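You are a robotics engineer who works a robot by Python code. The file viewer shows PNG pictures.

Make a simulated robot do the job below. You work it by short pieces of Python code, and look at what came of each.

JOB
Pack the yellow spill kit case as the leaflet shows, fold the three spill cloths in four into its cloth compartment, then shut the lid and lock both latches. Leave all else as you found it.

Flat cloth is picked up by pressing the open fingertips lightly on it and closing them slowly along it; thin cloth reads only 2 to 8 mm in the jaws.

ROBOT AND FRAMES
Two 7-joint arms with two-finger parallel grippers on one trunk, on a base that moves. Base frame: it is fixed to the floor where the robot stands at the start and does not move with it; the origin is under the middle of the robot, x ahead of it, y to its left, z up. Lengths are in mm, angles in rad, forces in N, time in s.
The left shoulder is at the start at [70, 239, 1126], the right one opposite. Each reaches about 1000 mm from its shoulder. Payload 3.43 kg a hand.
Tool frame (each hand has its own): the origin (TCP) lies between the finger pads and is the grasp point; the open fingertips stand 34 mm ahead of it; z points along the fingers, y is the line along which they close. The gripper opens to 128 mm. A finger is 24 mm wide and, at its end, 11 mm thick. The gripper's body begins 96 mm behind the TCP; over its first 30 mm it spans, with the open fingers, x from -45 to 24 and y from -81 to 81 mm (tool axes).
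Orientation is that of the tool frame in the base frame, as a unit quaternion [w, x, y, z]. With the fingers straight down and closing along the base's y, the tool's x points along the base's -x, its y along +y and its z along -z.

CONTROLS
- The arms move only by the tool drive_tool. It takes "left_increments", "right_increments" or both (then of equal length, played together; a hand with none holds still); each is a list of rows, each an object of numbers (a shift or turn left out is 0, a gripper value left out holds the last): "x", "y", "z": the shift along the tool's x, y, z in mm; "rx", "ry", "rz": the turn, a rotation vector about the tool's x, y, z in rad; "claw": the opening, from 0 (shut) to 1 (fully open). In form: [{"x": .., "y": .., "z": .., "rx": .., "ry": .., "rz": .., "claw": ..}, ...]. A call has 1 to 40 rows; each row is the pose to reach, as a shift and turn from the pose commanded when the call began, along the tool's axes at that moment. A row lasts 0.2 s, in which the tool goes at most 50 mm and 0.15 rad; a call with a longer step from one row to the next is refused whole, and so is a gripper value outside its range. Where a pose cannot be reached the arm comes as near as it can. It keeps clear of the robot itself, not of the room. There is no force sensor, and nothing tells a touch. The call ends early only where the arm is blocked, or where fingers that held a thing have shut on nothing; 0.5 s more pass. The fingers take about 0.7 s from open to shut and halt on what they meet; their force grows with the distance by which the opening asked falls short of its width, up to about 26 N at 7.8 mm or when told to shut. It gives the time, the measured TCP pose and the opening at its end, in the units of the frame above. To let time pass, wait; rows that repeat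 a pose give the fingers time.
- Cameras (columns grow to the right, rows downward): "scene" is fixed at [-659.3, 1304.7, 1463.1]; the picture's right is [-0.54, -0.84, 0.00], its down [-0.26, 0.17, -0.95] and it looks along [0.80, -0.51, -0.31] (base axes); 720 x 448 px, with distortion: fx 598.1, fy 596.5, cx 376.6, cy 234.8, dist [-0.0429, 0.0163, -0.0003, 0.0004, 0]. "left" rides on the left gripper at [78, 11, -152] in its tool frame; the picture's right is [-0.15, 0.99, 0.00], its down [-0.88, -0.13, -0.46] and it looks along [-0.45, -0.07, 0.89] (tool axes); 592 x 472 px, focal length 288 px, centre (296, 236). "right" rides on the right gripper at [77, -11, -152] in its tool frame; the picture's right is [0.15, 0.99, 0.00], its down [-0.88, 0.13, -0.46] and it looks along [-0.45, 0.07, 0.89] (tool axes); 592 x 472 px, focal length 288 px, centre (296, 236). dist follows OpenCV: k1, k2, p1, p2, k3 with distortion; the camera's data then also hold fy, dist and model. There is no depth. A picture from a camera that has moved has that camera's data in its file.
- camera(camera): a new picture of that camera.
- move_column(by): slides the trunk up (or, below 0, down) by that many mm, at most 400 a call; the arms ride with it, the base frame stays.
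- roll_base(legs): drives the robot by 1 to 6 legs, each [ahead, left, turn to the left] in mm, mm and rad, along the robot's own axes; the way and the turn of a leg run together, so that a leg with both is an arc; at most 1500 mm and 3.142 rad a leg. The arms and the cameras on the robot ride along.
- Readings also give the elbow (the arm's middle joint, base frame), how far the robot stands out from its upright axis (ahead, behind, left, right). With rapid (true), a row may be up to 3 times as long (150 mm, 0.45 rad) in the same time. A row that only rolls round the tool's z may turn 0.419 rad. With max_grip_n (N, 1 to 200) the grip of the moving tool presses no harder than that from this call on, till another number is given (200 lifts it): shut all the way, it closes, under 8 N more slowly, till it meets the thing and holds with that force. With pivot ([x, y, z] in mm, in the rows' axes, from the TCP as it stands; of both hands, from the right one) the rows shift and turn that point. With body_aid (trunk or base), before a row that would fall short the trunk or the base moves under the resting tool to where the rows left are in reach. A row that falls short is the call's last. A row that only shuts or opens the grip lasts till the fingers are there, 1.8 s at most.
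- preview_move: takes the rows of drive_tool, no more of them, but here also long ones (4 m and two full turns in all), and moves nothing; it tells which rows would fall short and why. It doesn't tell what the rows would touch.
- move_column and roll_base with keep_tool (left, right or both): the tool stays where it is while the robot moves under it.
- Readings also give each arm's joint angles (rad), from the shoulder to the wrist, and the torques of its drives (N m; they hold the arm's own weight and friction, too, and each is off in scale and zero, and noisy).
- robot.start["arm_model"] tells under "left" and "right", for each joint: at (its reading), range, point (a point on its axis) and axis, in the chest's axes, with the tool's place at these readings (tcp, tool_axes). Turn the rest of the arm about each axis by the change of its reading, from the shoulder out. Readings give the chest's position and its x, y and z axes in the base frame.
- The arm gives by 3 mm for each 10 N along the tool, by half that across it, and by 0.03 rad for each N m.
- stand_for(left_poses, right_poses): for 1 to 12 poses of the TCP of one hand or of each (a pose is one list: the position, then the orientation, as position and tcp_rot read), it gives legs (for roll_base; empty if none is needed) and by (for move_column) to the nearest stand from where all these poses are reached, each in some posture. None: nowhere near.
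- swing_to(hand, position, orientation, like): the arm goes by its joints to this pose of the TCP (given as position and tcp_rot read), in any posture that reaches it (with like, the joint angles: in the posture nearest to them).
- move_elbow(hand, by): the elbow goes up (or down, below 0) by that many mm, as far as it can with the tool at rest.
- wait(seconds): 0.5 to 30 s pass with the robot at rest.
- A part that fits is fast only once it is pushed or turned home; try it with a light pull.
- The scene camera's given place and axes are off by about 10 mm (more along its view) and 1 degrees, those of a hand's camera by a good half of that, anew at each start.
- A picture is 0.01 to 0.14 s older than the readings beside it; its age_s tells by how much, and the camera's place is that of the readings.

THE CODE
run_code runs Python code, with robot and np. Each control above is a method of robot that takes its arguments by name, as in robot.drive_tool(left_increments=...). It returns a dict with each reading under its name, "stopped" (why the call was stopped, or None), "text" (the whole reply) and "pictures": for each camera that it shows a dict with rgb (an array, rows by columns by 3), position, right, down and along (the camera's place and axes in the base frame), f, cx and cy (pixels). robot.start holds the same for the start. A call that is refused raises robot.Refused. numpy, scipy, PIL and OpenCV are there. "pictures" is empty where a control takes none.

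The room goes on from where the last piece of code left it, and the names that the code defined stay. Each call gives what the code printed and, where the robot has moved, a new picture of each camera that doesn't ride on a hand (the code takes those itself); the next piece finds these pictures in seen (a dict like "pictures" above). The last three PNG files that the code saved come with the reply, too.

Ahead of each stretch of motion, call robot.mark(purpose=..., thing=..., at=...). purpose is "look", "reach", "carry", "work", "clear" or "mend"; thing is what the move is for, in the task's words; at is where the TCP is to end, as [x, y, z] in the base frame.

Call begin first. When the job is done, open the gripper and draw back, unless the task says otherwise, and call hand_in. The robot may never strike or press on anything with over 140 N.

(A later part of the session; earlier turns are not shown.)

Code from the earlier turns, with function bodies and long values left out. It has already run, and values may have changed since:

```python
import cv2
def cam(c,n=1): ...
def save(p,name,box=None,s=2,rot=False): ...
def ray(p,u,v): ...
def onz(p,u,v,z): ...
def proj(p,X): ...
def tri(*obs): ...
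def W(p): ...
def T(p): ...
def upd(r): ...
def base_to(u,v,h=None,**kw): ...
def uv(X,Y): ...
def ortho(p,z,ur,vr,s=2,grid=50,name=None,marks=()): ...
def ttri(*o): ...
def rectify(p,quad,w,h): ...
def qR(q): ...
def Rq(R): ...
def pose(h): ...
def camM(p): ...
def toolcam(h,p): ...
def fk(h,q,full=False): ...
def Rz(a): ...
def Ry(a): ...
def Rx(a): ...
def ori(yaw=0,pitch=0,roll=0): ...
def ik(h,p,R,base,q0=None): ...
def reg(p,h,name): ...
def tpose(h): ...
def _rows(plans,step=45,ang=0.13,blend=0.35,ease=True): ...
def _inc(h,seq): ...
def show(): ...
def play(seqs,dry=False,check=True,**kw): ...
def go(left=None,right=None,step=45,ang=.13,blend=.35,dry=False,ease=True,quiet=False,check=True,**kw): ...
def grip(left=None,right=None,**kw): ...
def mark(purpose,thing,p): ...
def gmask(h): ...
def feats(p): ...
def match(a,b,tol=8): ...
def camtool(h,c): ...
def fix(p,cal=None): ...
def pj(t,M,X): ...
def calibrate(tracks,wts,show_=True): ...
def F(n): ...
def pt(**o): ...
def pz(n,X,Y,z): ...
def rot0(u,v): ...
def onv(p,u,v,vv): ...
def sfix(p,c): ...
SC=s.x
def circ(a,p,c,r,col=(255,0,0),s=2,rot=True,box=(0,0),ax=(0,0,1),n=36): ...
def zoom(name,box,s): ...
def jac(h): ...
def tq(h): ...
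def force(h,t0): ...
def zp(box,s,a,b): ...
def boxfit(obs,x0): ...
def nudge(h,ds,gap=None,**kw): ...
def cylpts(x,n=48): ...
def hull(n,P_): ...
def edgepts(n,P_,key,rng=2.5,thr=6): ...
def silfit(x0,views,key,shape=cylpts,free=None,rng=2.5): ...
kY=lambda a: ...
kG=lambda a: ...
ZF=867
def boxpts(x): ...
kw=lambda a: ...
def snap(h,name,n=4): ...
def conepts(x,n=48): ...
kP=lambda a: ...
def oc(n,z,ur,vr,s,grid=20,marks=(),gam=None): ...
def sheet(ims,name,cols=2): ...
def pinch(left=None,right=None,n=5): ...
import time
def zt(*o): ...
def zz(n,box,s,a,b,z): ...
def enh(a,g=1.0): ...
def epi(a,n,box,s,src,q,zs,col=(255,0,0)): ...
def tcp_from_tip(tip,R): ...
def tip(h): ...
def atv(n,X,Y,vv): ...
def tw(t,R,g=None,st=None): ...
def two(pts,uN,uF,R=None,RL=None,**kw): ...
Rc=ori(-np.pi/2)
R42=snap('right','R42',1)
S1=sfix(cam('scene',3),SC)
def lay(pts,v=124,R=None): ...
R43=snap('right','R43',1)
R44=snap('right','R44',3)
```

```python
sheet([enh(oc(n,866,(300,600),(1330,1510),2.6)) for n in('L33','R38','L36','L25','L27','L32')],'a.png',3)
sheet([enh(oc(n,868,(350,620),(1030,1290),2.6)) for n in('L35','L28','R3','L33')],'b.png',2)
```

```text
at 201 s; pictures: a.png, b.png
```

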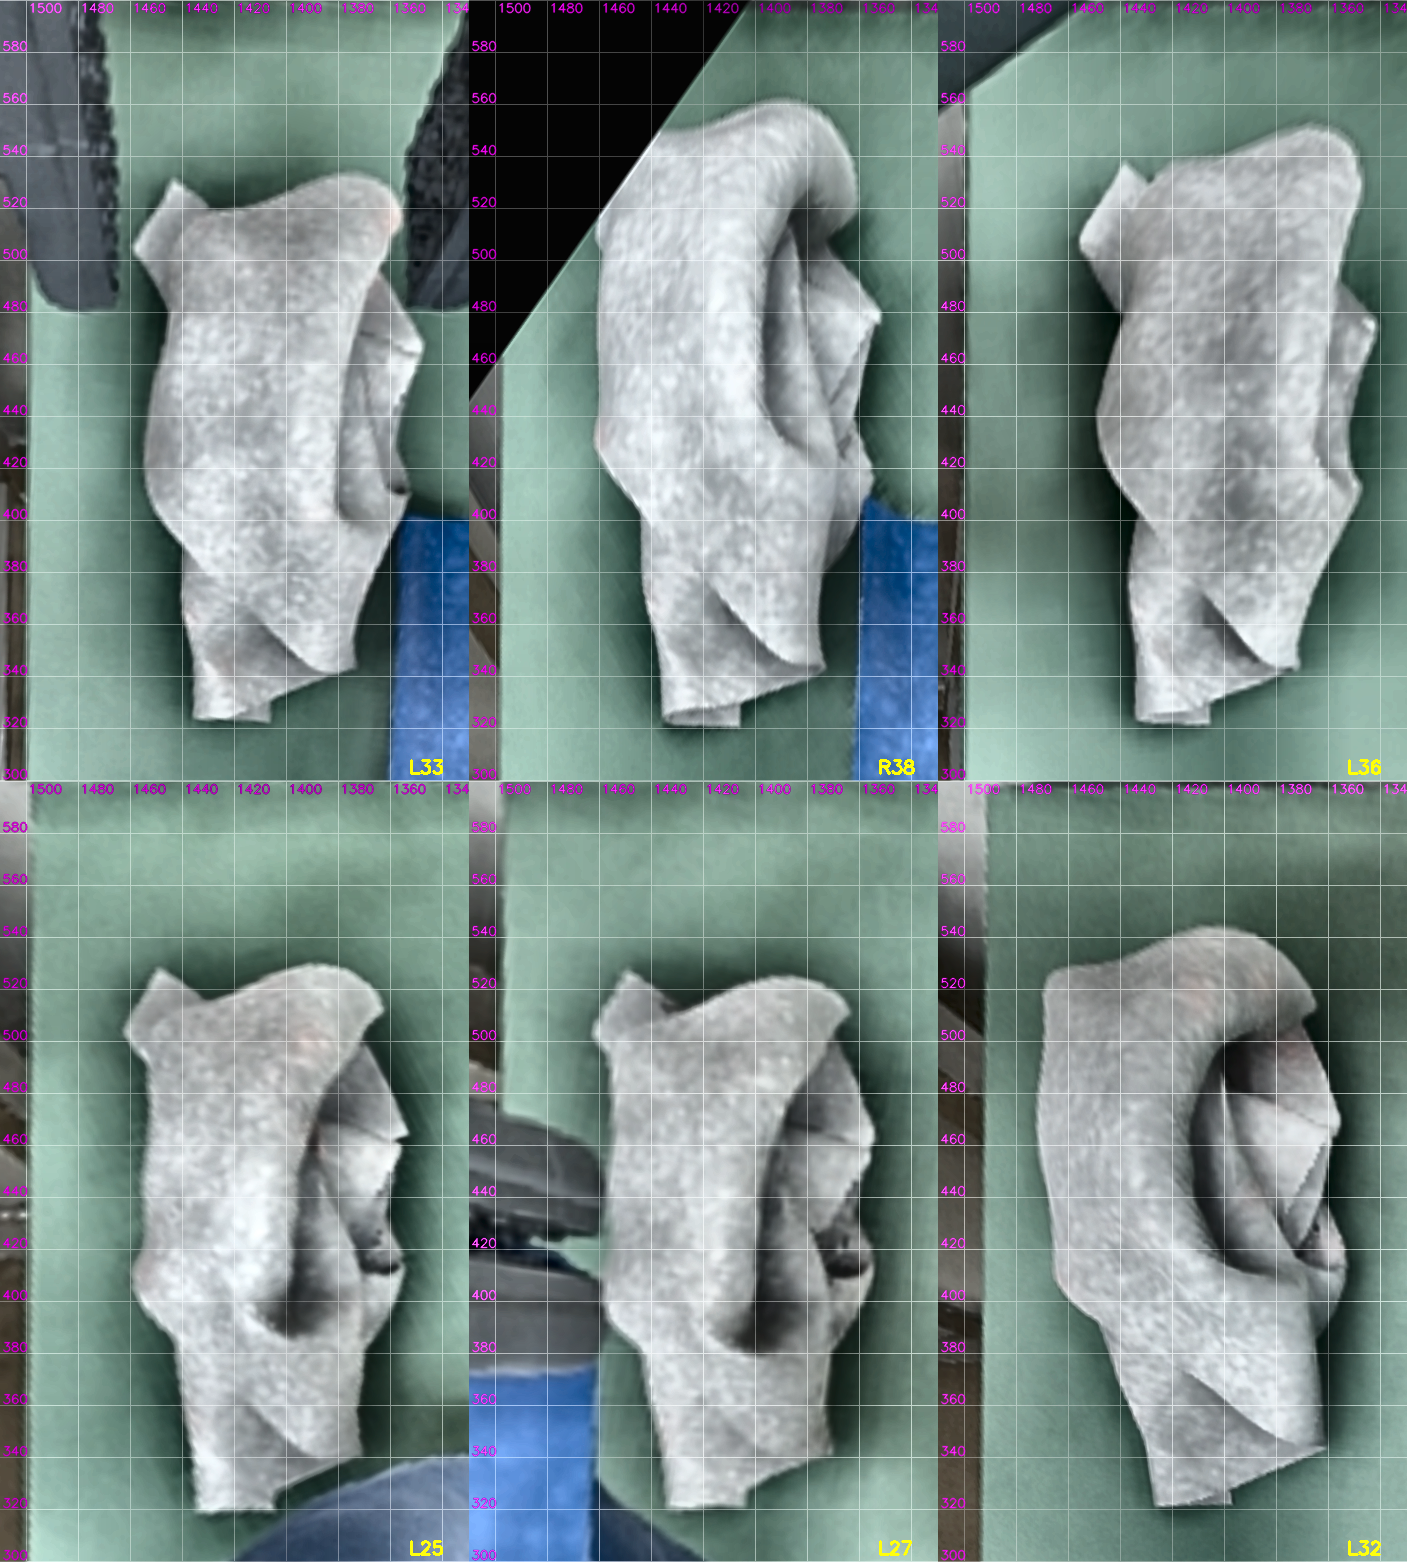

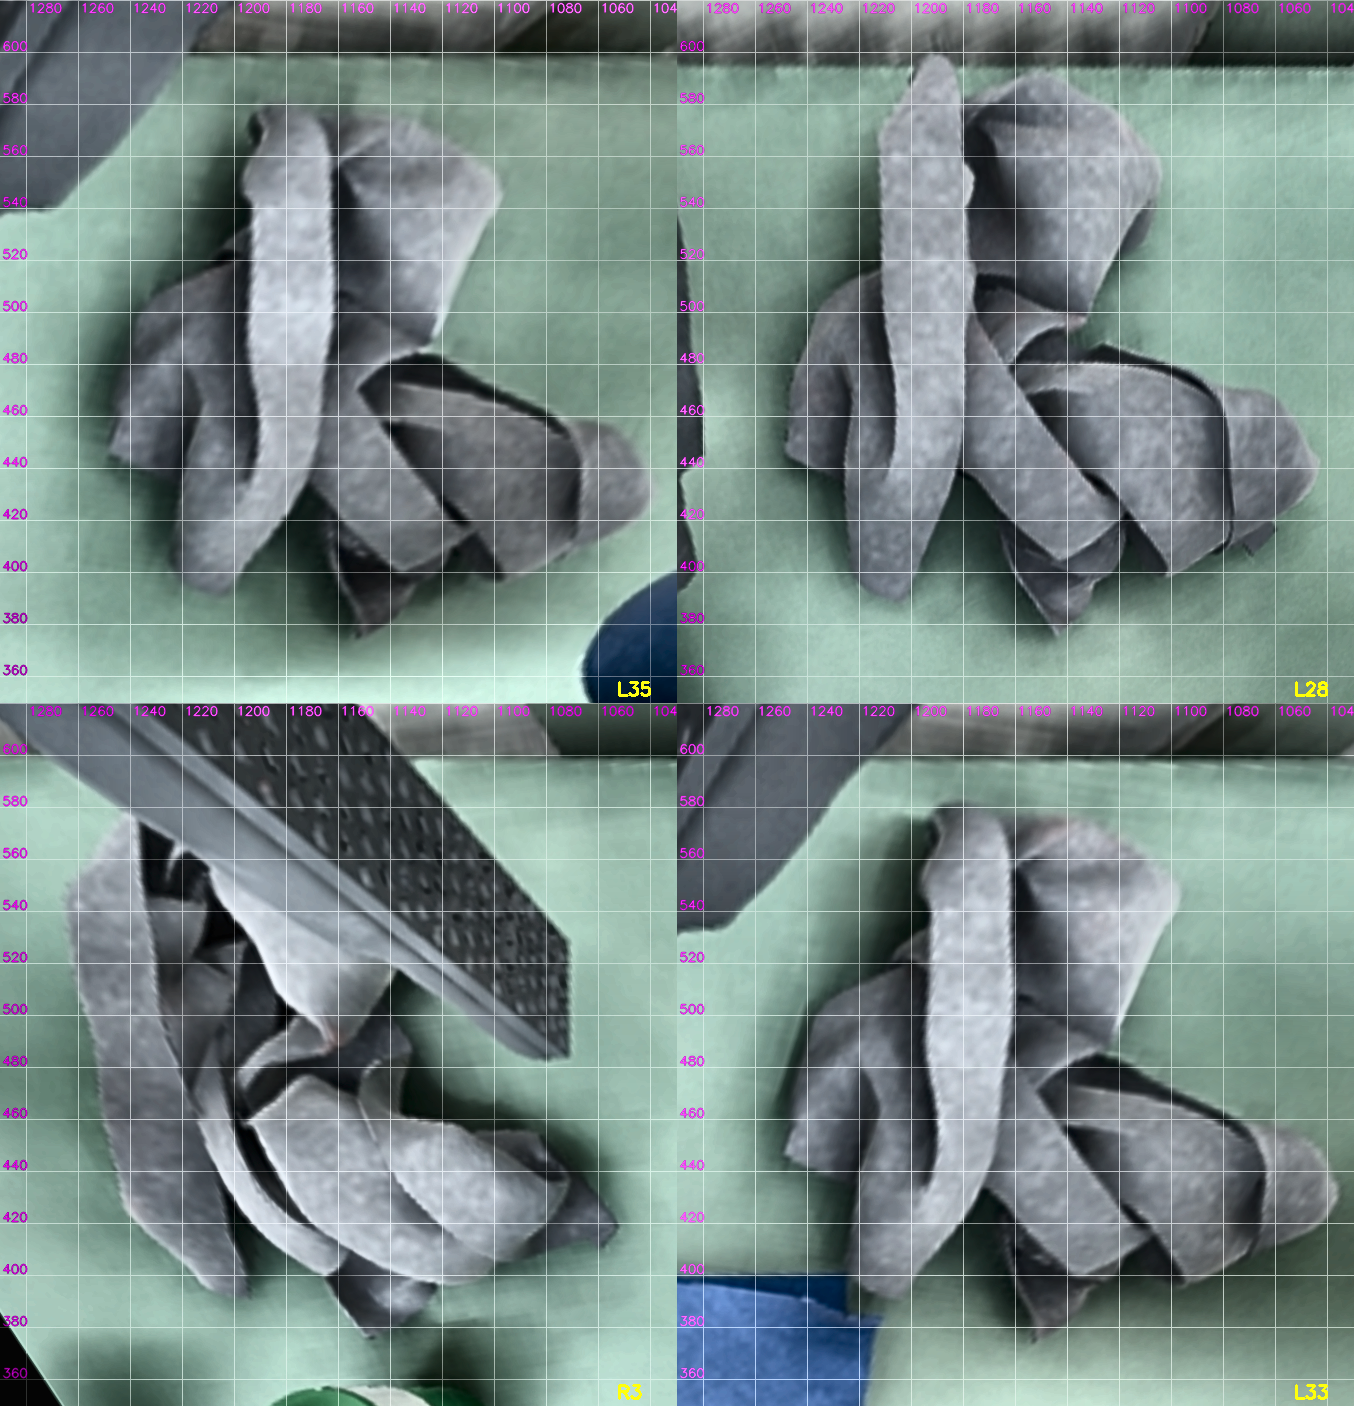

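```python
mark('reach','white cloth corner',(326,1420,895))
go(right=[((190,300,1220),ori(-.5),80),((150,460,1270),ori(.2,.1),56)])
base_to(-295,1240,0.121)
go(left=[((326,1421,950),ori(0),46)])
L37=snap('left','L37',3); save(L37,'l.png',rot=True)
sheet([enh(oc('L37',864,(290,390),(1360,1470),7,grid=10))],'a.png',1)
```

```text
left [ 325.6  919.8 1230.4] z [-0.  0. -1.] y [-0.02  1.    0.  ] gap 51.1 q [ 2.07  0.62 -1.98  1.71 -1.19  1.43 -2.14] elb [ 107. 1180. 1505.]
right [ 149.9  460.4 1270. ] z [ 0.1   0.02 -0.99] y [-0.2   0.98 -0.  ] gap 55.0 q [ 2.06  0.98 -1.61  2.32 -1.22  1.61 -2.  ] elb [  19.  137. 1465.]
base [-290.72 1239.57    0.  ] 0.124
left [ 326.4 1422.6  949.7] z [-0.  0. -1.] y [-0.  1.  0.] gap 45.2 q [ 1.65  0.52 -2.13  1.66 -1.54  1.04 -2.04] elb [ 162. 1669. 1357.]
right [ 143.3  982.4 1269.2] z [ 0.1   0.02 -0.99] y [-0.19  0.98 -0.  ] gap 55.0 q [ 2.06  0.98 -1.62  2.32 -1.23  1.61 -1.99] elb [  11.  660. 1466.]
at 210 s; pictures: scene, l.png, a.png
```

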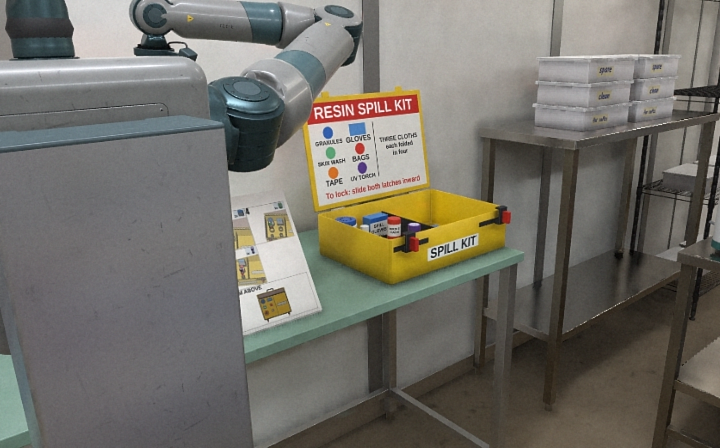

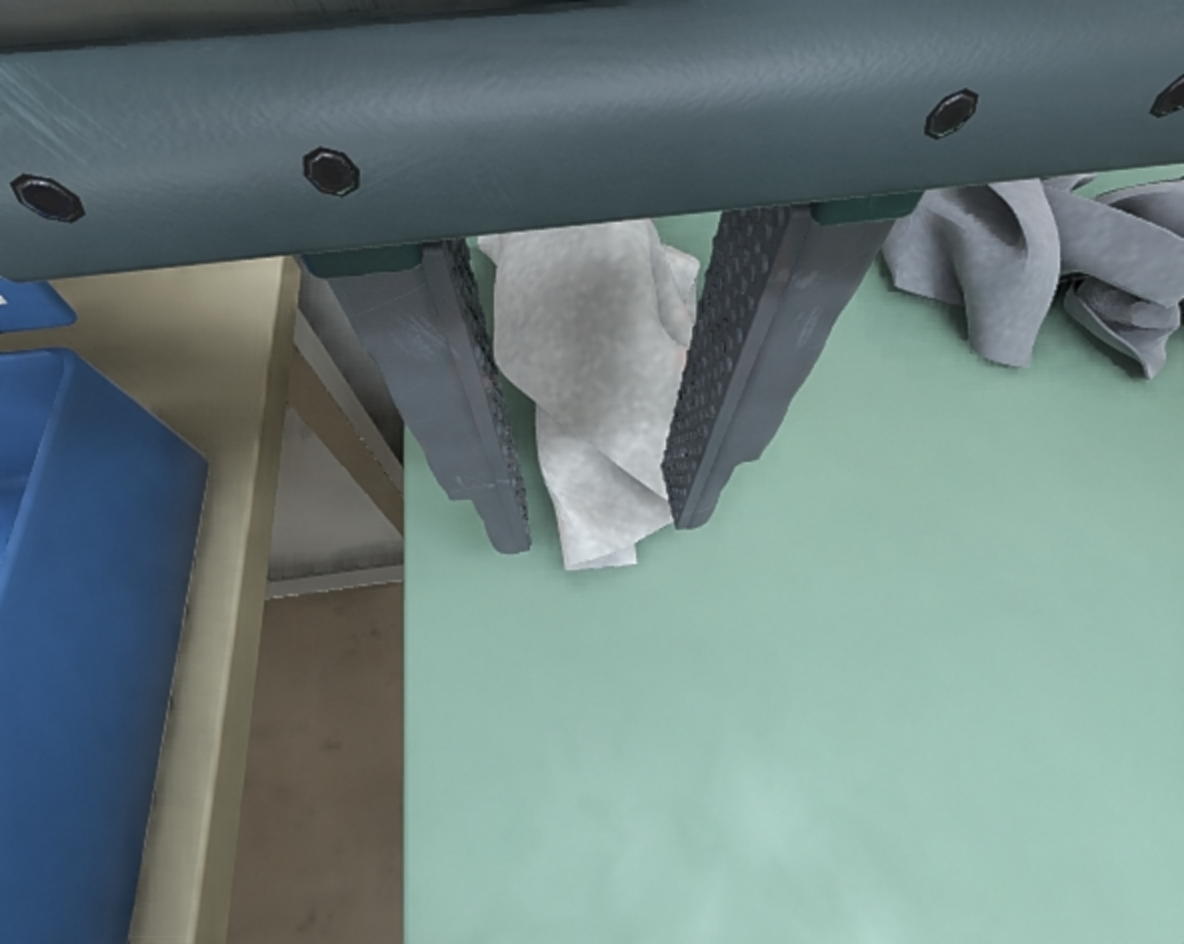

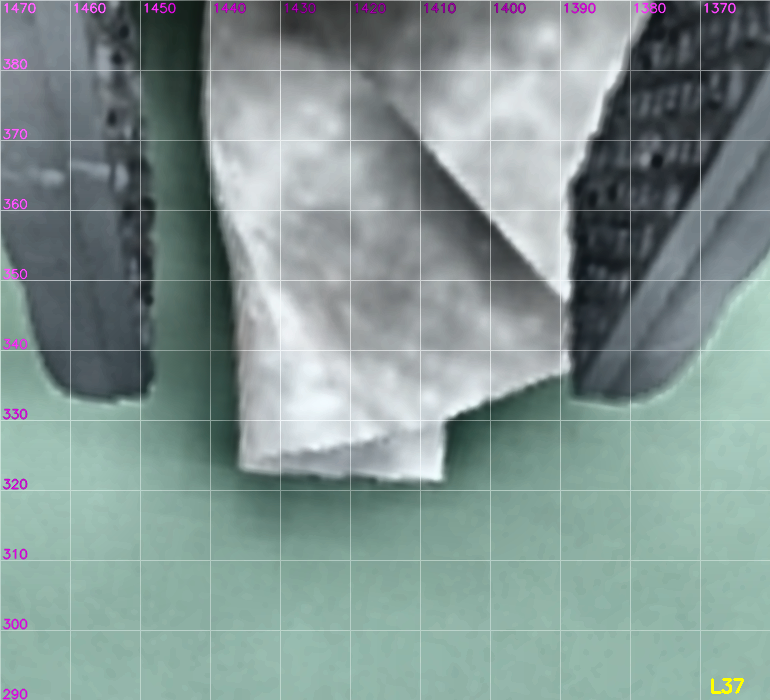

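```python
go(left=[((326,1421,908),ori(0),43,25),((326,1421,894),ori(0),43,8)],blend=0,quiet=True)
pinch(left=True)
L38=snap('left','L38',1)
mark('work','white cloth',(265,1345,1320))
go(left=[((335,1418,1040),ori(0)),((275,1350,1325),ori(.3))],right=[(None,None),((130,1030,1270),ori(.8,.3),60)],step=35)
time.sleep(2.5)
L39=snap('left','L39',1); R45=snap('right','R45',1)
sheet([enh(zoom('L38',(200,180,400,420),3)),enh(zoom('L39',(200,180,400,420),3)),enh(zoom('R45',(180,100,380,340),3))],'a.png',3)
```

```text
gaps 3.6 55.0 [ 326.4 1420.9  895.2] [ 143.   982.2 1269.3]
left [ 276.6 1347.8 1323.9] z [-0.  0. -1.] y [-0.29  0.96  0.  ] gap 3.5 q [ 2.2   0.46 -1.89  1.7  -1.02  1.5  -1.72] elb [ 103. 1641. 1569.]
right [ 130.5 1029.6 1269.5] z [ 0.2   0.21 -0.95] y [-0.72  0.7   0.  ] gap 61.0 q [ 1.99  1.01 -1.5   2.43 -1.29  1.44 -2.48] elb [   9.  653. 1447.]
at 221 s; pictures: scene, a.png
```

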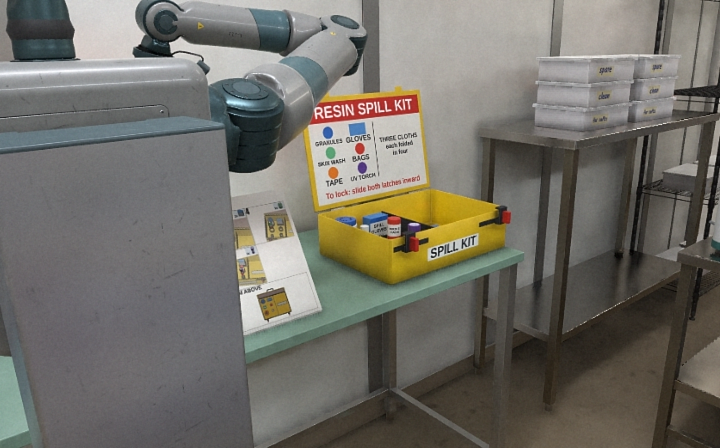

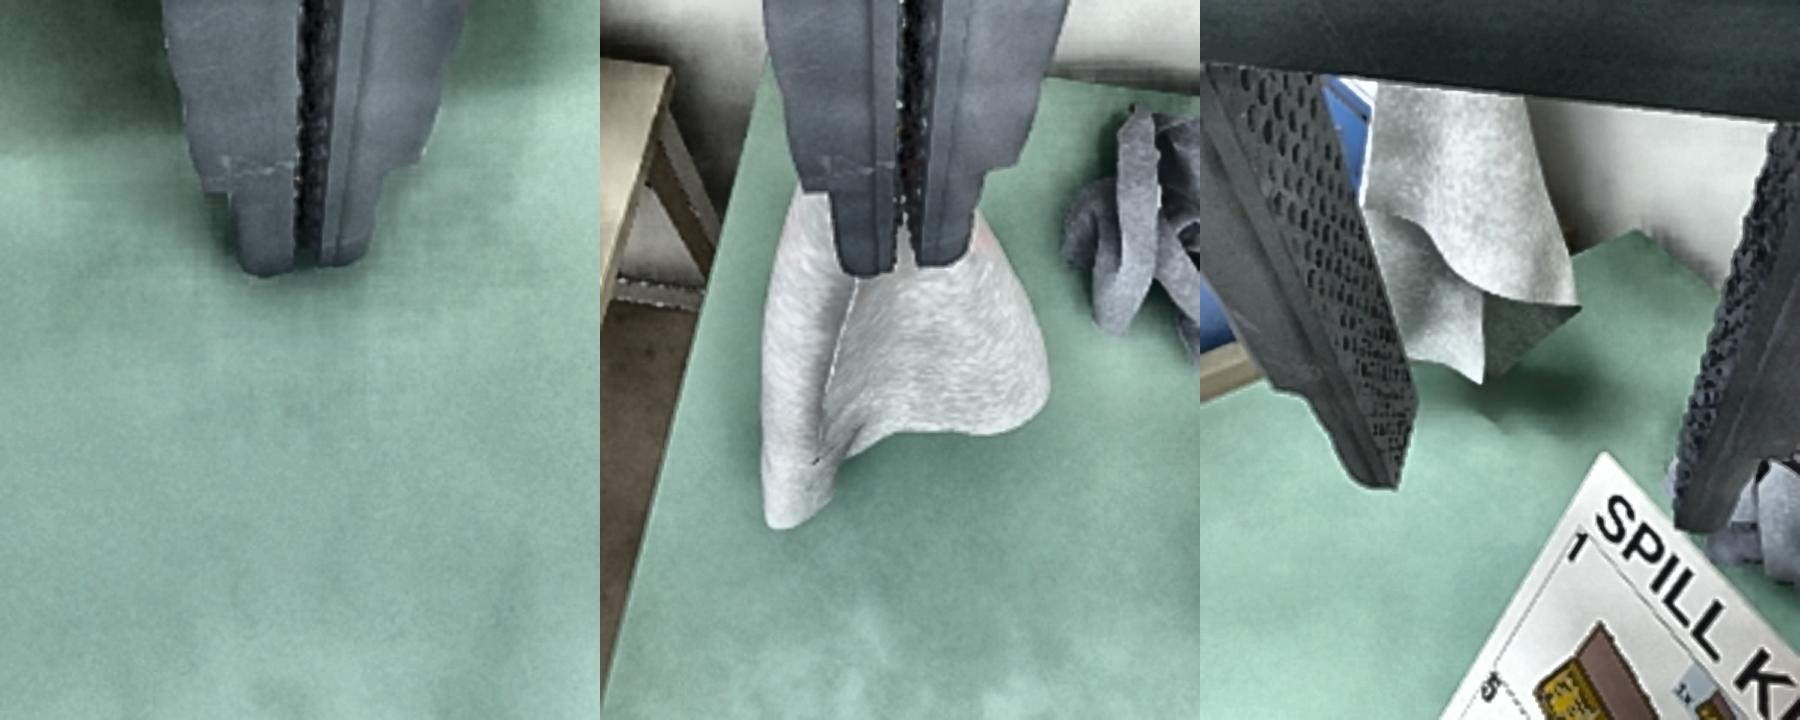

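```python
L39=snap('left','L39',3); R45=snap('right','R45',3)
bL=(240,235); bR=(205,115)
a=enh(zoom('L39',(240,235,360,370),6)); b=enh(zoom('R45',(205,115,325,250),6))
epi(a,'L39',bL,6,'R45',zp((180,100),3,163,207),range(1000,1140,20))
epi(a,'L39',bL,6,'R45',zp((180,100),3,281,383),range(880,1040,20),(0,0,255))
epi(a,'L39',bL,6,'R45',zp((180,100),3,381,307),range(900,1040,20),(255,0,255))
sheet([a,b],'a.png')
```

```text
at 223 s; pictures: a.png
```

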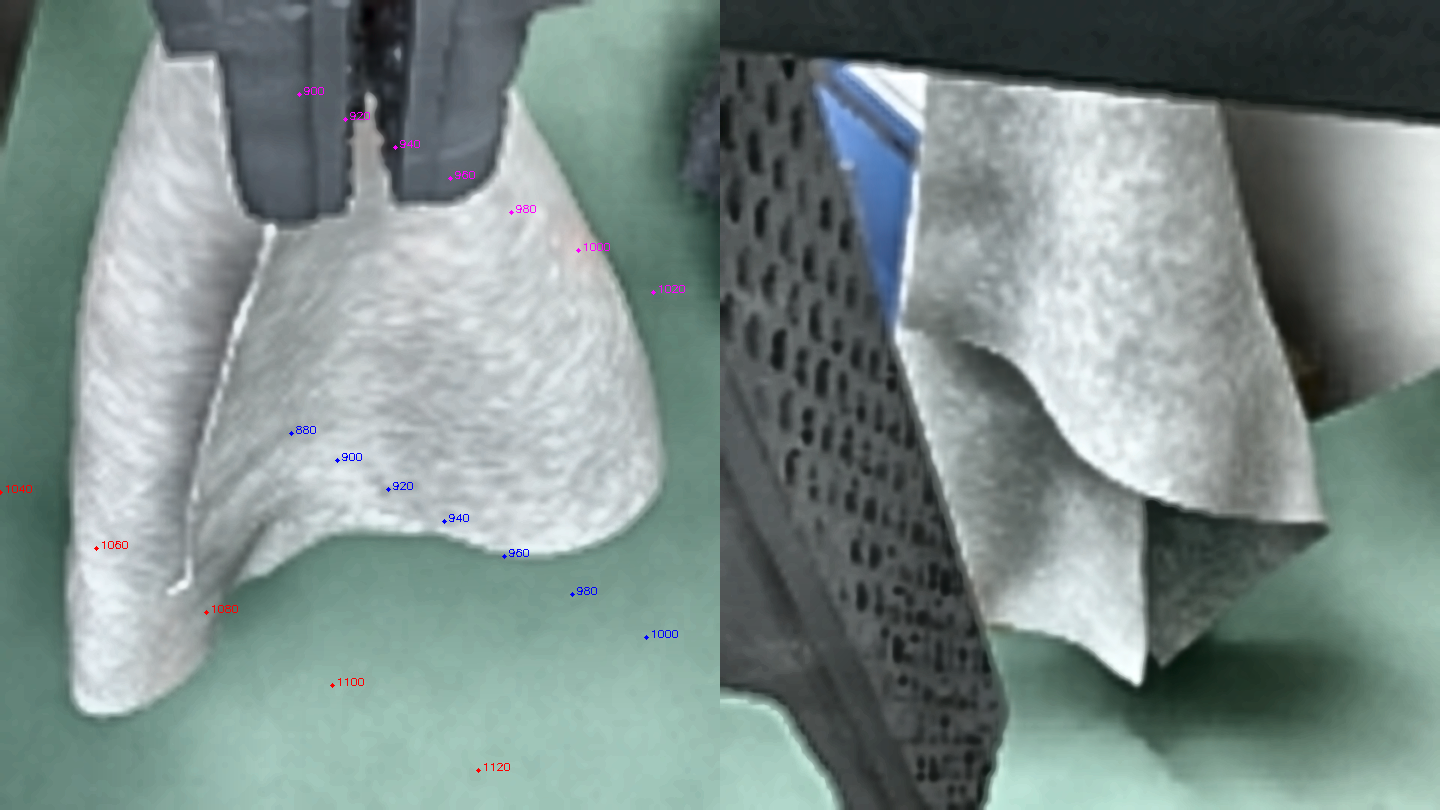

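```python
mark('reach','white cloth second corner',(200,1330,980))
go(right=[((110,1220,1220),ori(.5,.35),70),((80,1290,1075),ori(.2,.45),70)])
time.sleep(1)
L40=snap('left','L40',2); R46=snap('right','R46',3); save(R46,'r.png',rot=True)
```

```text
left [ 276.4 1350.3 1323.6] z [-0.  0. -1.] y [-0.29  0.96  0.  ] gap 3.5 q [ 2.21  0.47 -1.89  1.71 -1.02  1.5  -1.72] elb [ 102. 1642. 1569.]
right [  79.9 1289.9 1074.1] z [ 0.43  0.08 -0.9 ] y [-0.2   0.98 -0.  ] gap 70.0 q [ 1.71 -0.03 -1.86  2.43 -2.05  1.57 -0.83] elb [ 201. 1041. 1392.]
at 226 s; pictures: scene, r.png
```

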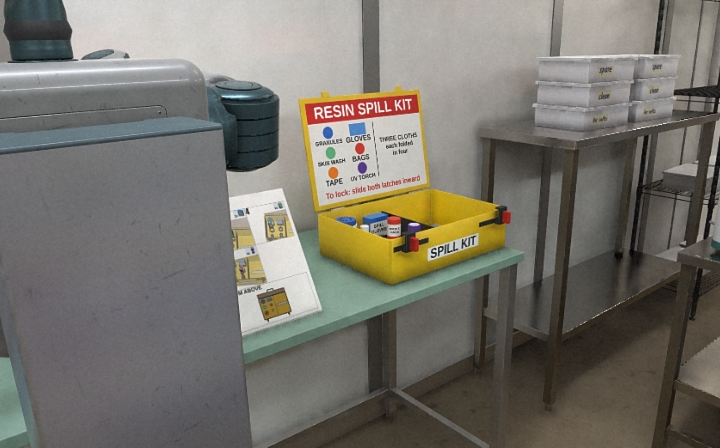

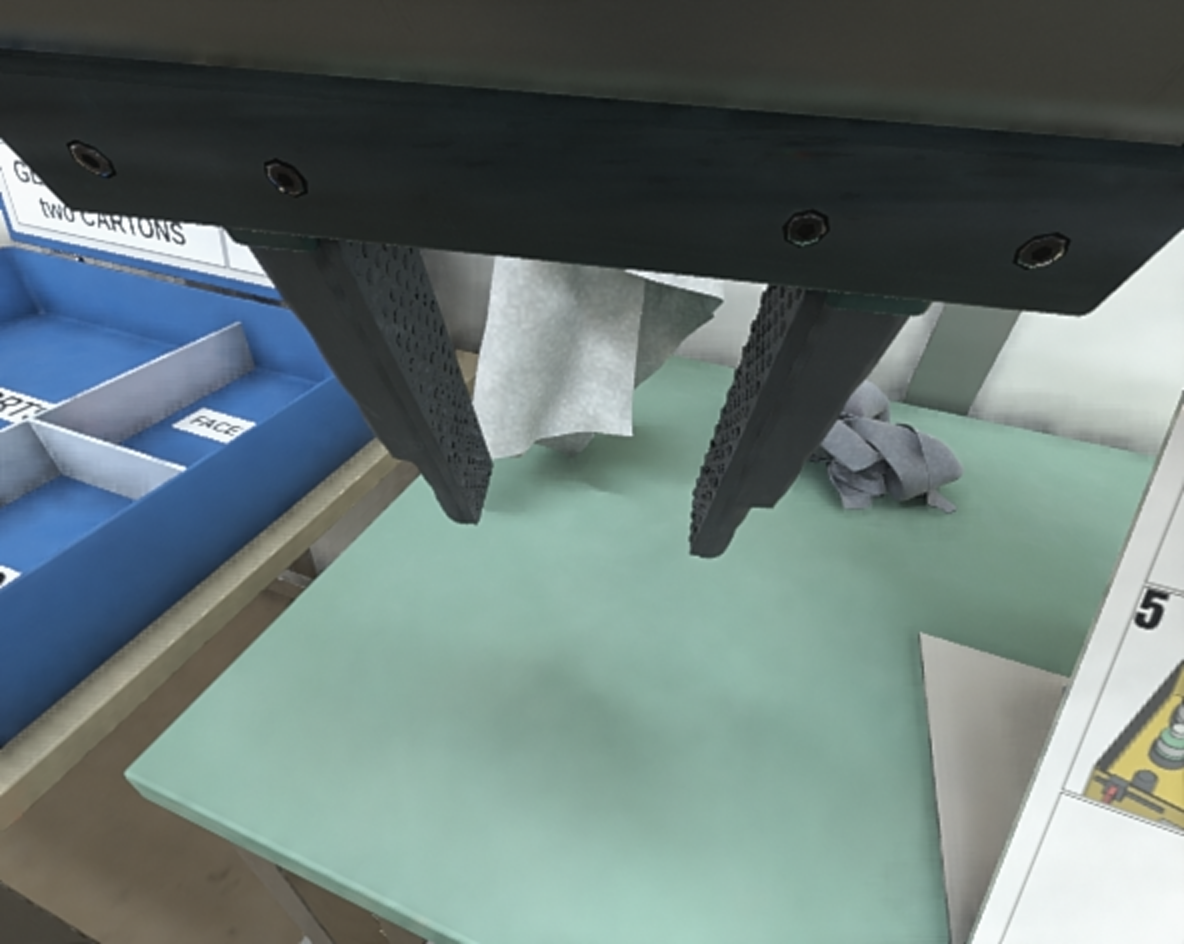

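```python
def q1(X,Y): return uv(X,Y)
def tt(*o):
    X,e=tri(*[(F(n),*q) for n,q in o]); return T(X).round(1),e
print('corner',tt(('R45',zp(bR,6,420,687)),('R46',uv(632,436))))
print('lowest',tt(('R45',zp(bR,6,440,667)),('R46',uv(577,453))))
print('right lobe',tt(('R45',zp(bR,6,608,527)),('R46',uv(722,299))))
a=enh(zoom('R46',(225,115,375,250),5)); b=enh(zoom('R45',(205,115,325,250),5))
for q,c in(((350,635),(255,0,0)),((272,625),(0,0,255)),((424,505),(255,0,255))): epi(a,'R46',(225,115),5,'R45',zp(bR,6,*q),range(900,1060,15),c)
sheet([a,b],'a.png')
```

```text
corner (array([ 303.6, 1323.7,  932.7]), [1.4, 1.4])
lowest (array([ 350.5, 1382.2,  869.3]), [0.5, 0.5])
right lobe (array([ 349.9, 1280. , 1025.3]), [6.4, 6.4])
at 226 s; pictures: a.png
```

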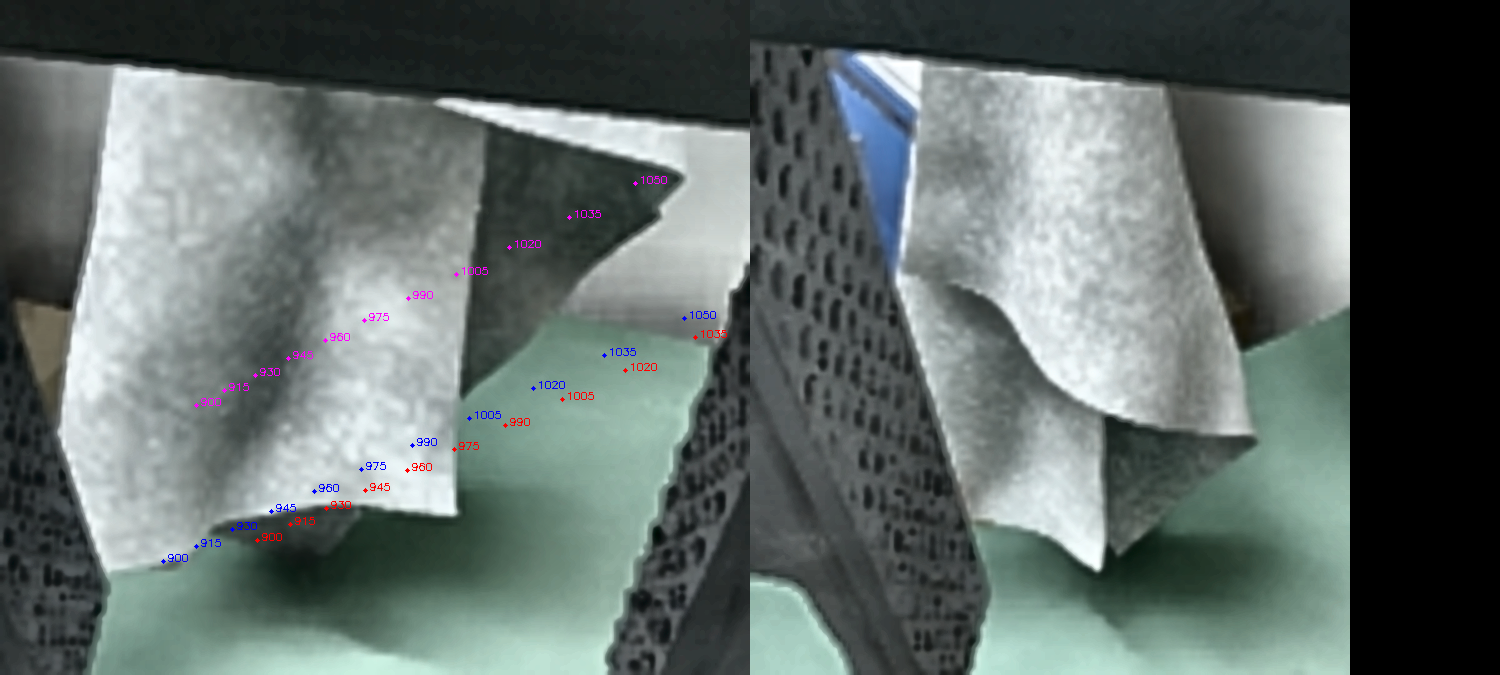

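```python
print(zz('R45',bR,6,350,635,931),zz('R45',bR,6,272,625,922))
pL0,RL0=tpose('left'); cl=RL0.T@(np.array([303.6,1323.7,932.7])-pL0)
go(left=[((265,1345,1345),ori(-.85))],right=[((100,1270,1045),ori(.3,.6),50)],ang=.12)
time.sleep(2.5)
pL,RL=tpose('left'); print('pred',pL+RL@cl)
L41=snap('left','L41',2); R47=snap('right','R47',2)
a=enh(zoom('R47',(205,115,375,300),4)); w=proj(F('R47'),W(pL+RL@cl)); cv2.drawMarker(a,(int((591.5-w[0]-205)*4),int((471.5-w[1]-115)*4)),(255,0,0),0,14)
sheet([a,enh(zoom('L41',(220,215,390,400),4))],'a.png')
```

```text
[ 296.5 1362.   931. ] [ 278.7 1392.2  922. ]
left [ 265.5 1343.  1345.8] z [-0.  0. -1.] y [ 0.75  0.67 -0.  ] gap 3.4 q [ 2.12  0.48 -1.69  1.7  -1.07  1.65 -2.77] elb [ 116. 1645. 1544.]
right [ 100.  1269.9 1045.4] z [ 0.54  0.17 -0.83] y [-0.29  0.96 -0.  ] gap 49.9 q [ 1.66  0.01 -2.04  2.5  -2.36  1.62 -0.84] elb [ 204. 1025. 1367.]
pred [ 250.89 1306.08  955.07]
at 233 s; pictures: scene, a.png
```

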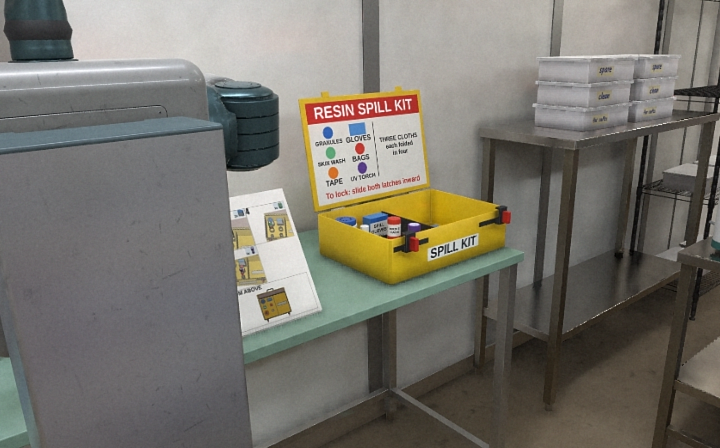

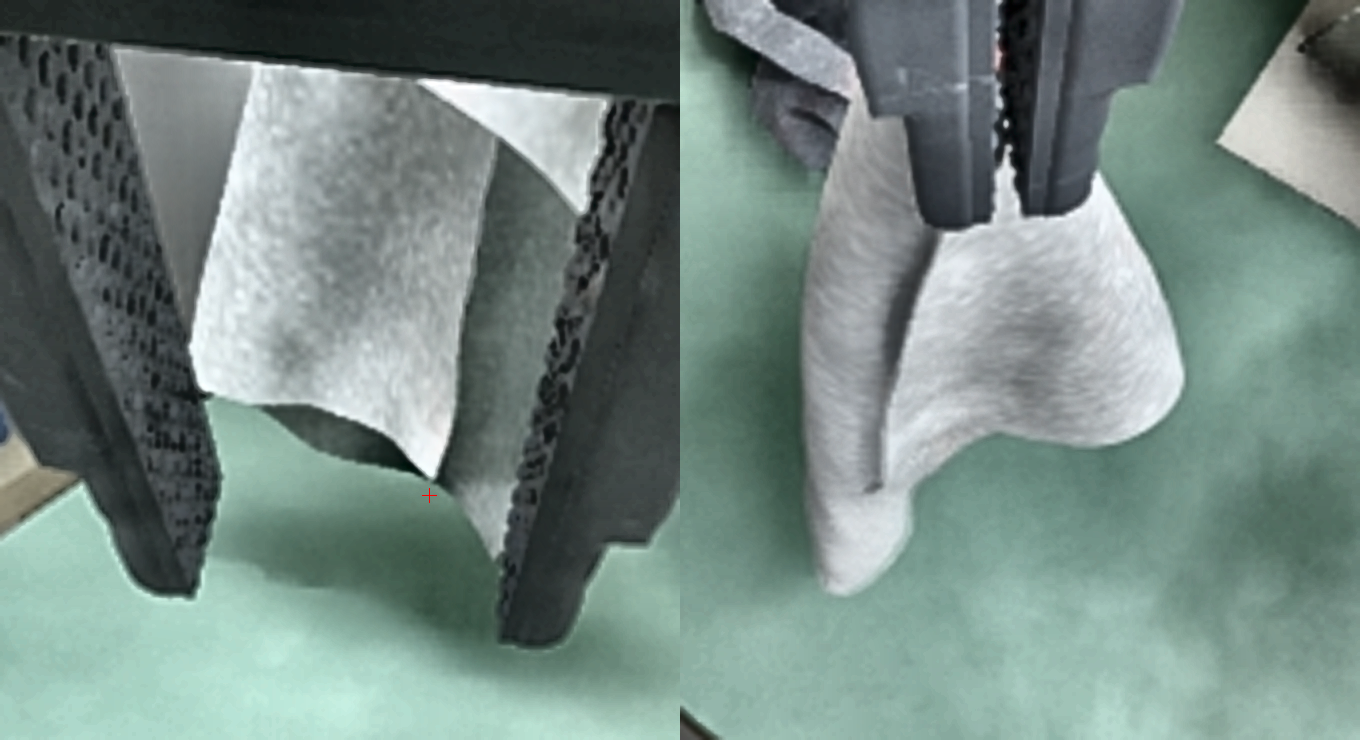

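```python
c=zz('R47',(205,115),4,436,481,955); print(c)
yw=.55; d=np.array([np.cos(yw),np.sin(yw),0]); R=ori(yw,.85)
go(right=[tw(c-25*d+[0,0,25],R,44)])
time.sleep(.5)
R48=snap('right','R48',2)
a=enh(zoom('R48',(205,115,375,300),5)); w=proj(F('R48'),W(c)); cv2.drawMarker(a,(int((591.5-w[0]-205)*5),int((471.5-w[1]-115)*5)),(255,0,0),0,14)
sheet([a],'a.png',1)
```

```text
[ 260.2 1307.4  955. ]
NOT MOVED: right hand would fall short: row 4 (row 4: joint 5 at its end (1 is at the shoulder); short by 10.0 mm and 0.035 rad; another posture of the arm reaches the last pose; with body_aid the robot looks for a place from which the rows are in reach)
Traceback (most recent call last):
  File "code73", line 4, in <module>
    go(right=[tw(c-25*d+[0,0,25],R,44)])
    ~~^^^^^^^^^^^^^^^^^^^^^^^^^^^^^^^^^^
  File "code10", line 70, in go
    r=play(_rows(plans,step,ang,blend,ease),dry,check,**kw)
  File "code10", line 64, in play
    if 'short' in t and 'would fall short' in t: print('NOT MOVED:',t); raise RuntimeError('unreachable')
                                                                        ^^^^^^^^^^^^^^^^^^^^^^^^^^^^^^^^^
RuntimeError: unreachable
at 233 s; pictures: scene
```

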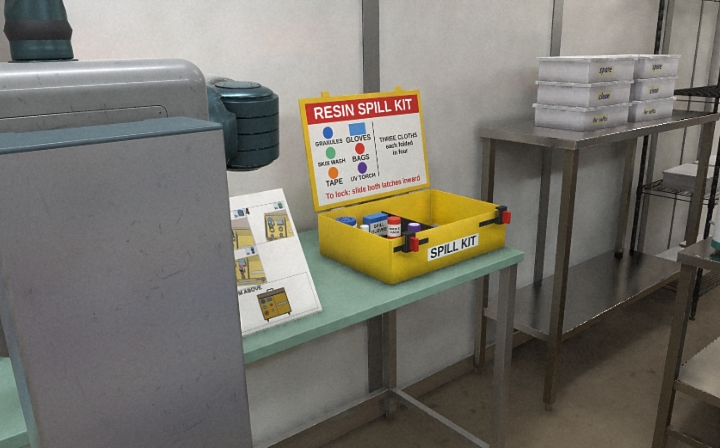

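```python
for yw,pp in((.5,.75),(.45,.7),(.4,.65)):
    d=np.array([np.cos(yw),np.sin(yw),0]); R=ori(yw,pp)
    t=go(right=[tw(c-25*d+[0,0,25],R,44),tw(c+18*d+[0,0,3],R,44)],dry=True)
    if 'every' in t: break
go(right=[tw(c-25*d+[0,0,25],R,44)])
time.sleep(.5)
R48=snap('right','R48',2)
a=enh(zoom('R48',(205,115,375,300),5)); w=proj(F('R48'),W(c)); cv2.drawMarker(a,(int((591.5-w[0]-205)*5),int((471.5-w[1]-115)*5)),(255,0,0),0,14)
sheet([a],'a.png',1)
```

```text
5 rows: every row is in reach
left [ 265.5 1342.6 1346. ] z [-0. -0. -1.] y [ 0.75  0.67 -0.  ] gap 3.4 q [ 2.12  0.48 -1.69  1.7  -1.07  1.65 -2.77] elb [ 116. 1645. 1544.]
right [ 218.1 1284.2 1004.7] z [ 0.6   0.33 -0.73] y [-0.48  0.88 -0.  ] gap 44.5 q [ 1.66  0.16 -2.22  2.26 -2.73  1.25 -1.13] elb [ 204.  954. 1361.]
at 234 s; pictures: scene, a.png
```

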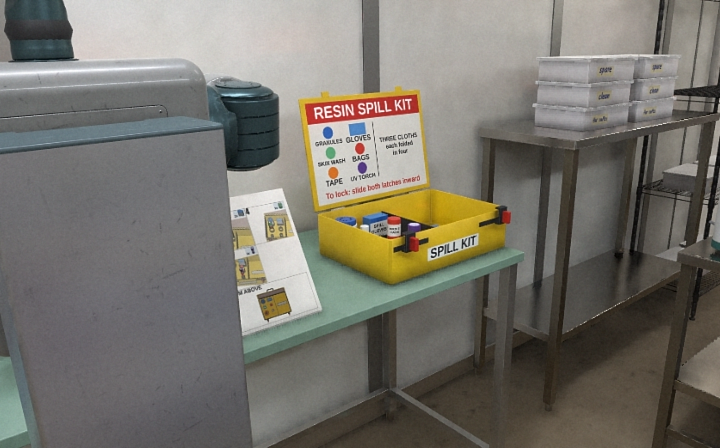

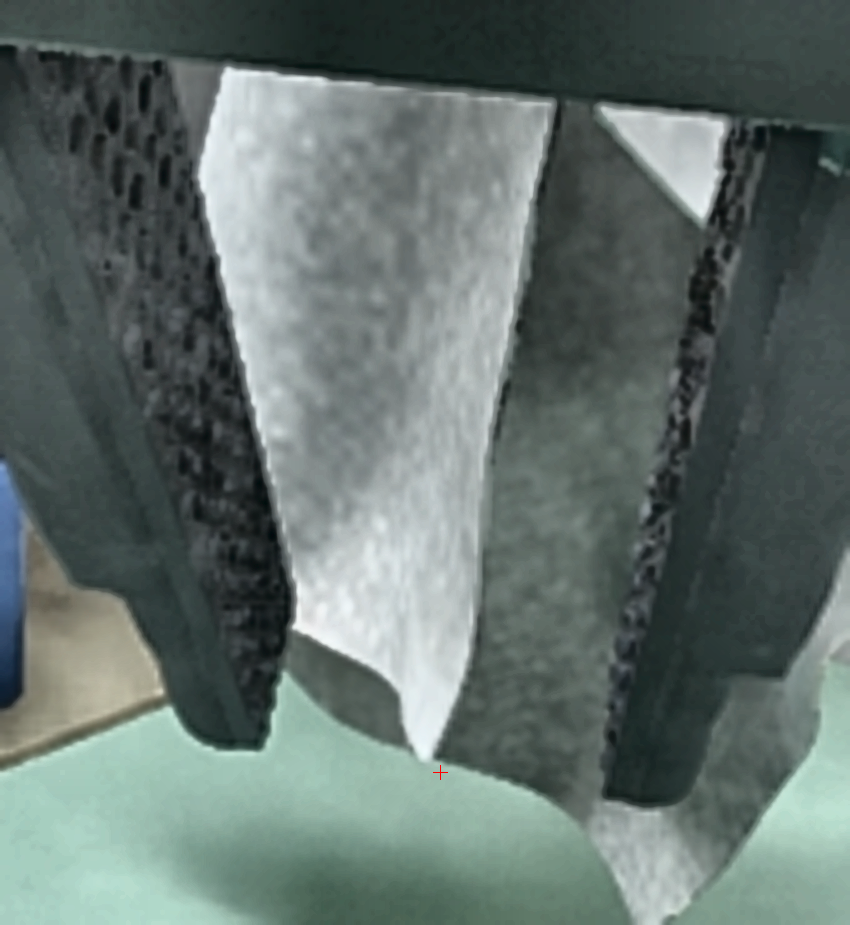

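```python
c2,e=tt(('R47',zp((205,115),4,436,481)),('R48',zp((205,115),5,427,762))); print(c2,e)
c=zz('R48',(205,115),5,427,762,955); print(c)
c=(c+c2)/2
go(right=[tw(c+17*d+[0,0,3],R,40,15)])
R49=snap('right','R49',1)
pinch(right=True,n=3)
R50=snap('right','R50',1)
sheet([enh(zoom(n,(205,115,375,300),4)) for n in('R49','R50')],'a.png')
print(np.linalg.norm(tip('left')-tip('right')))
```

```text
[ 252.2 1304.8  960.1] [0.5, 0.5]
[ 261.6 1310.9  955. ]
left [ 265.6 1342.6 1345.9] z [-0. -0. -1.] y [ 0.75  0.67 -0.  ] gap 3.4 q [ 2.12  0.48 -1.69  1.7  -1.07  1.65 -2.77] elb [ 116. 1645. 1544.]
right [ 251.4 1305.8  985.8] z [ 0.6   0.33 -0.73] y [-0.48  0.88 -0.  ] gap 41.6 q [ 1.64  0.13 -2.22  2.12 -2.72  1.15 -1.17] elb [ 205.  967. 1350.]
gaps 3.4 1.9 [ 265.6 1342.7 1345.9] [ 251.6 1305.1  985.8]
352.1257074254865
at 237 s; pictures: scene, a.png
```

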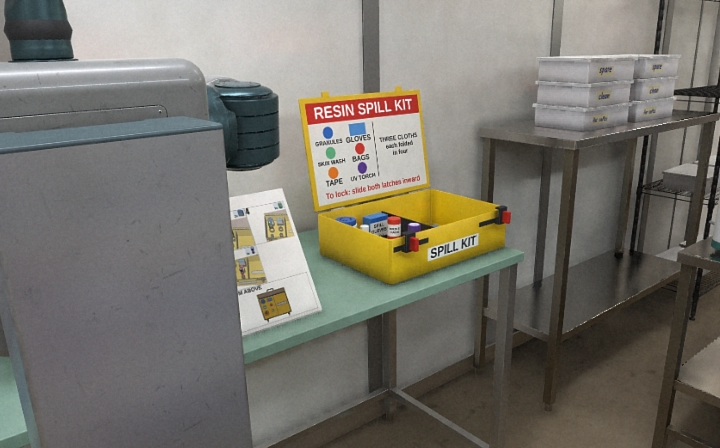

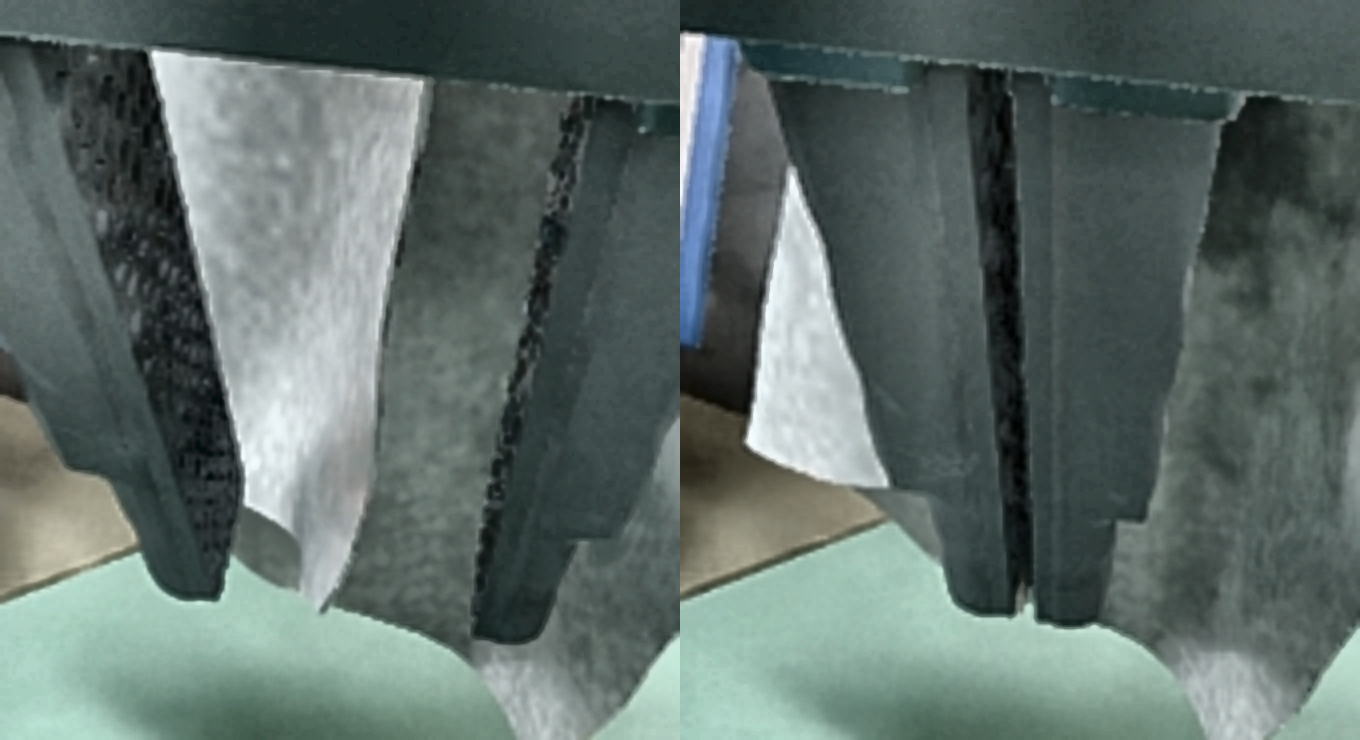

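```python
mark('work','white cloth',(45,1340,1280))
go(left=[((275,1343,1340),ori(.3)),((330,1340,1305),ori(.9)),((385,1340,1284),ori(.9))],
   right=[tw((225,1325,972),ori(.3,.7)),tw((98,1338,1075),ori(.05,.45)),tw((44,1340,1250),ori(0,.1))],step=35)
time.sleep(2)
L42=snap('left','L42',1); R51=snap('right','R51',1); save(L42,'l.png',rot=True); save(R51,'r.png',rot=True)
```

```text
left [ 383.9 1339.7 1284.3] z [-0.  0. -1.] y [-0.78  0.62  0.  ] gap 3.9 q [ 2.11  0.31 -2.02  1.34 -1.01  1.46 -1.37] elb [ 141. 1579. 1544.]
right [  40.2 1338.2 1283.9] z [ 0.1   0.   -0.99] y [-0.  1.  0.] gap 1.9 q [ 1.9  -0.04 -1.29  2.09 -1.24  1.69 -0.97] elb [ 177. 1044. 1487.]
at 244 s; pictures: scene, l.png, r.png
```

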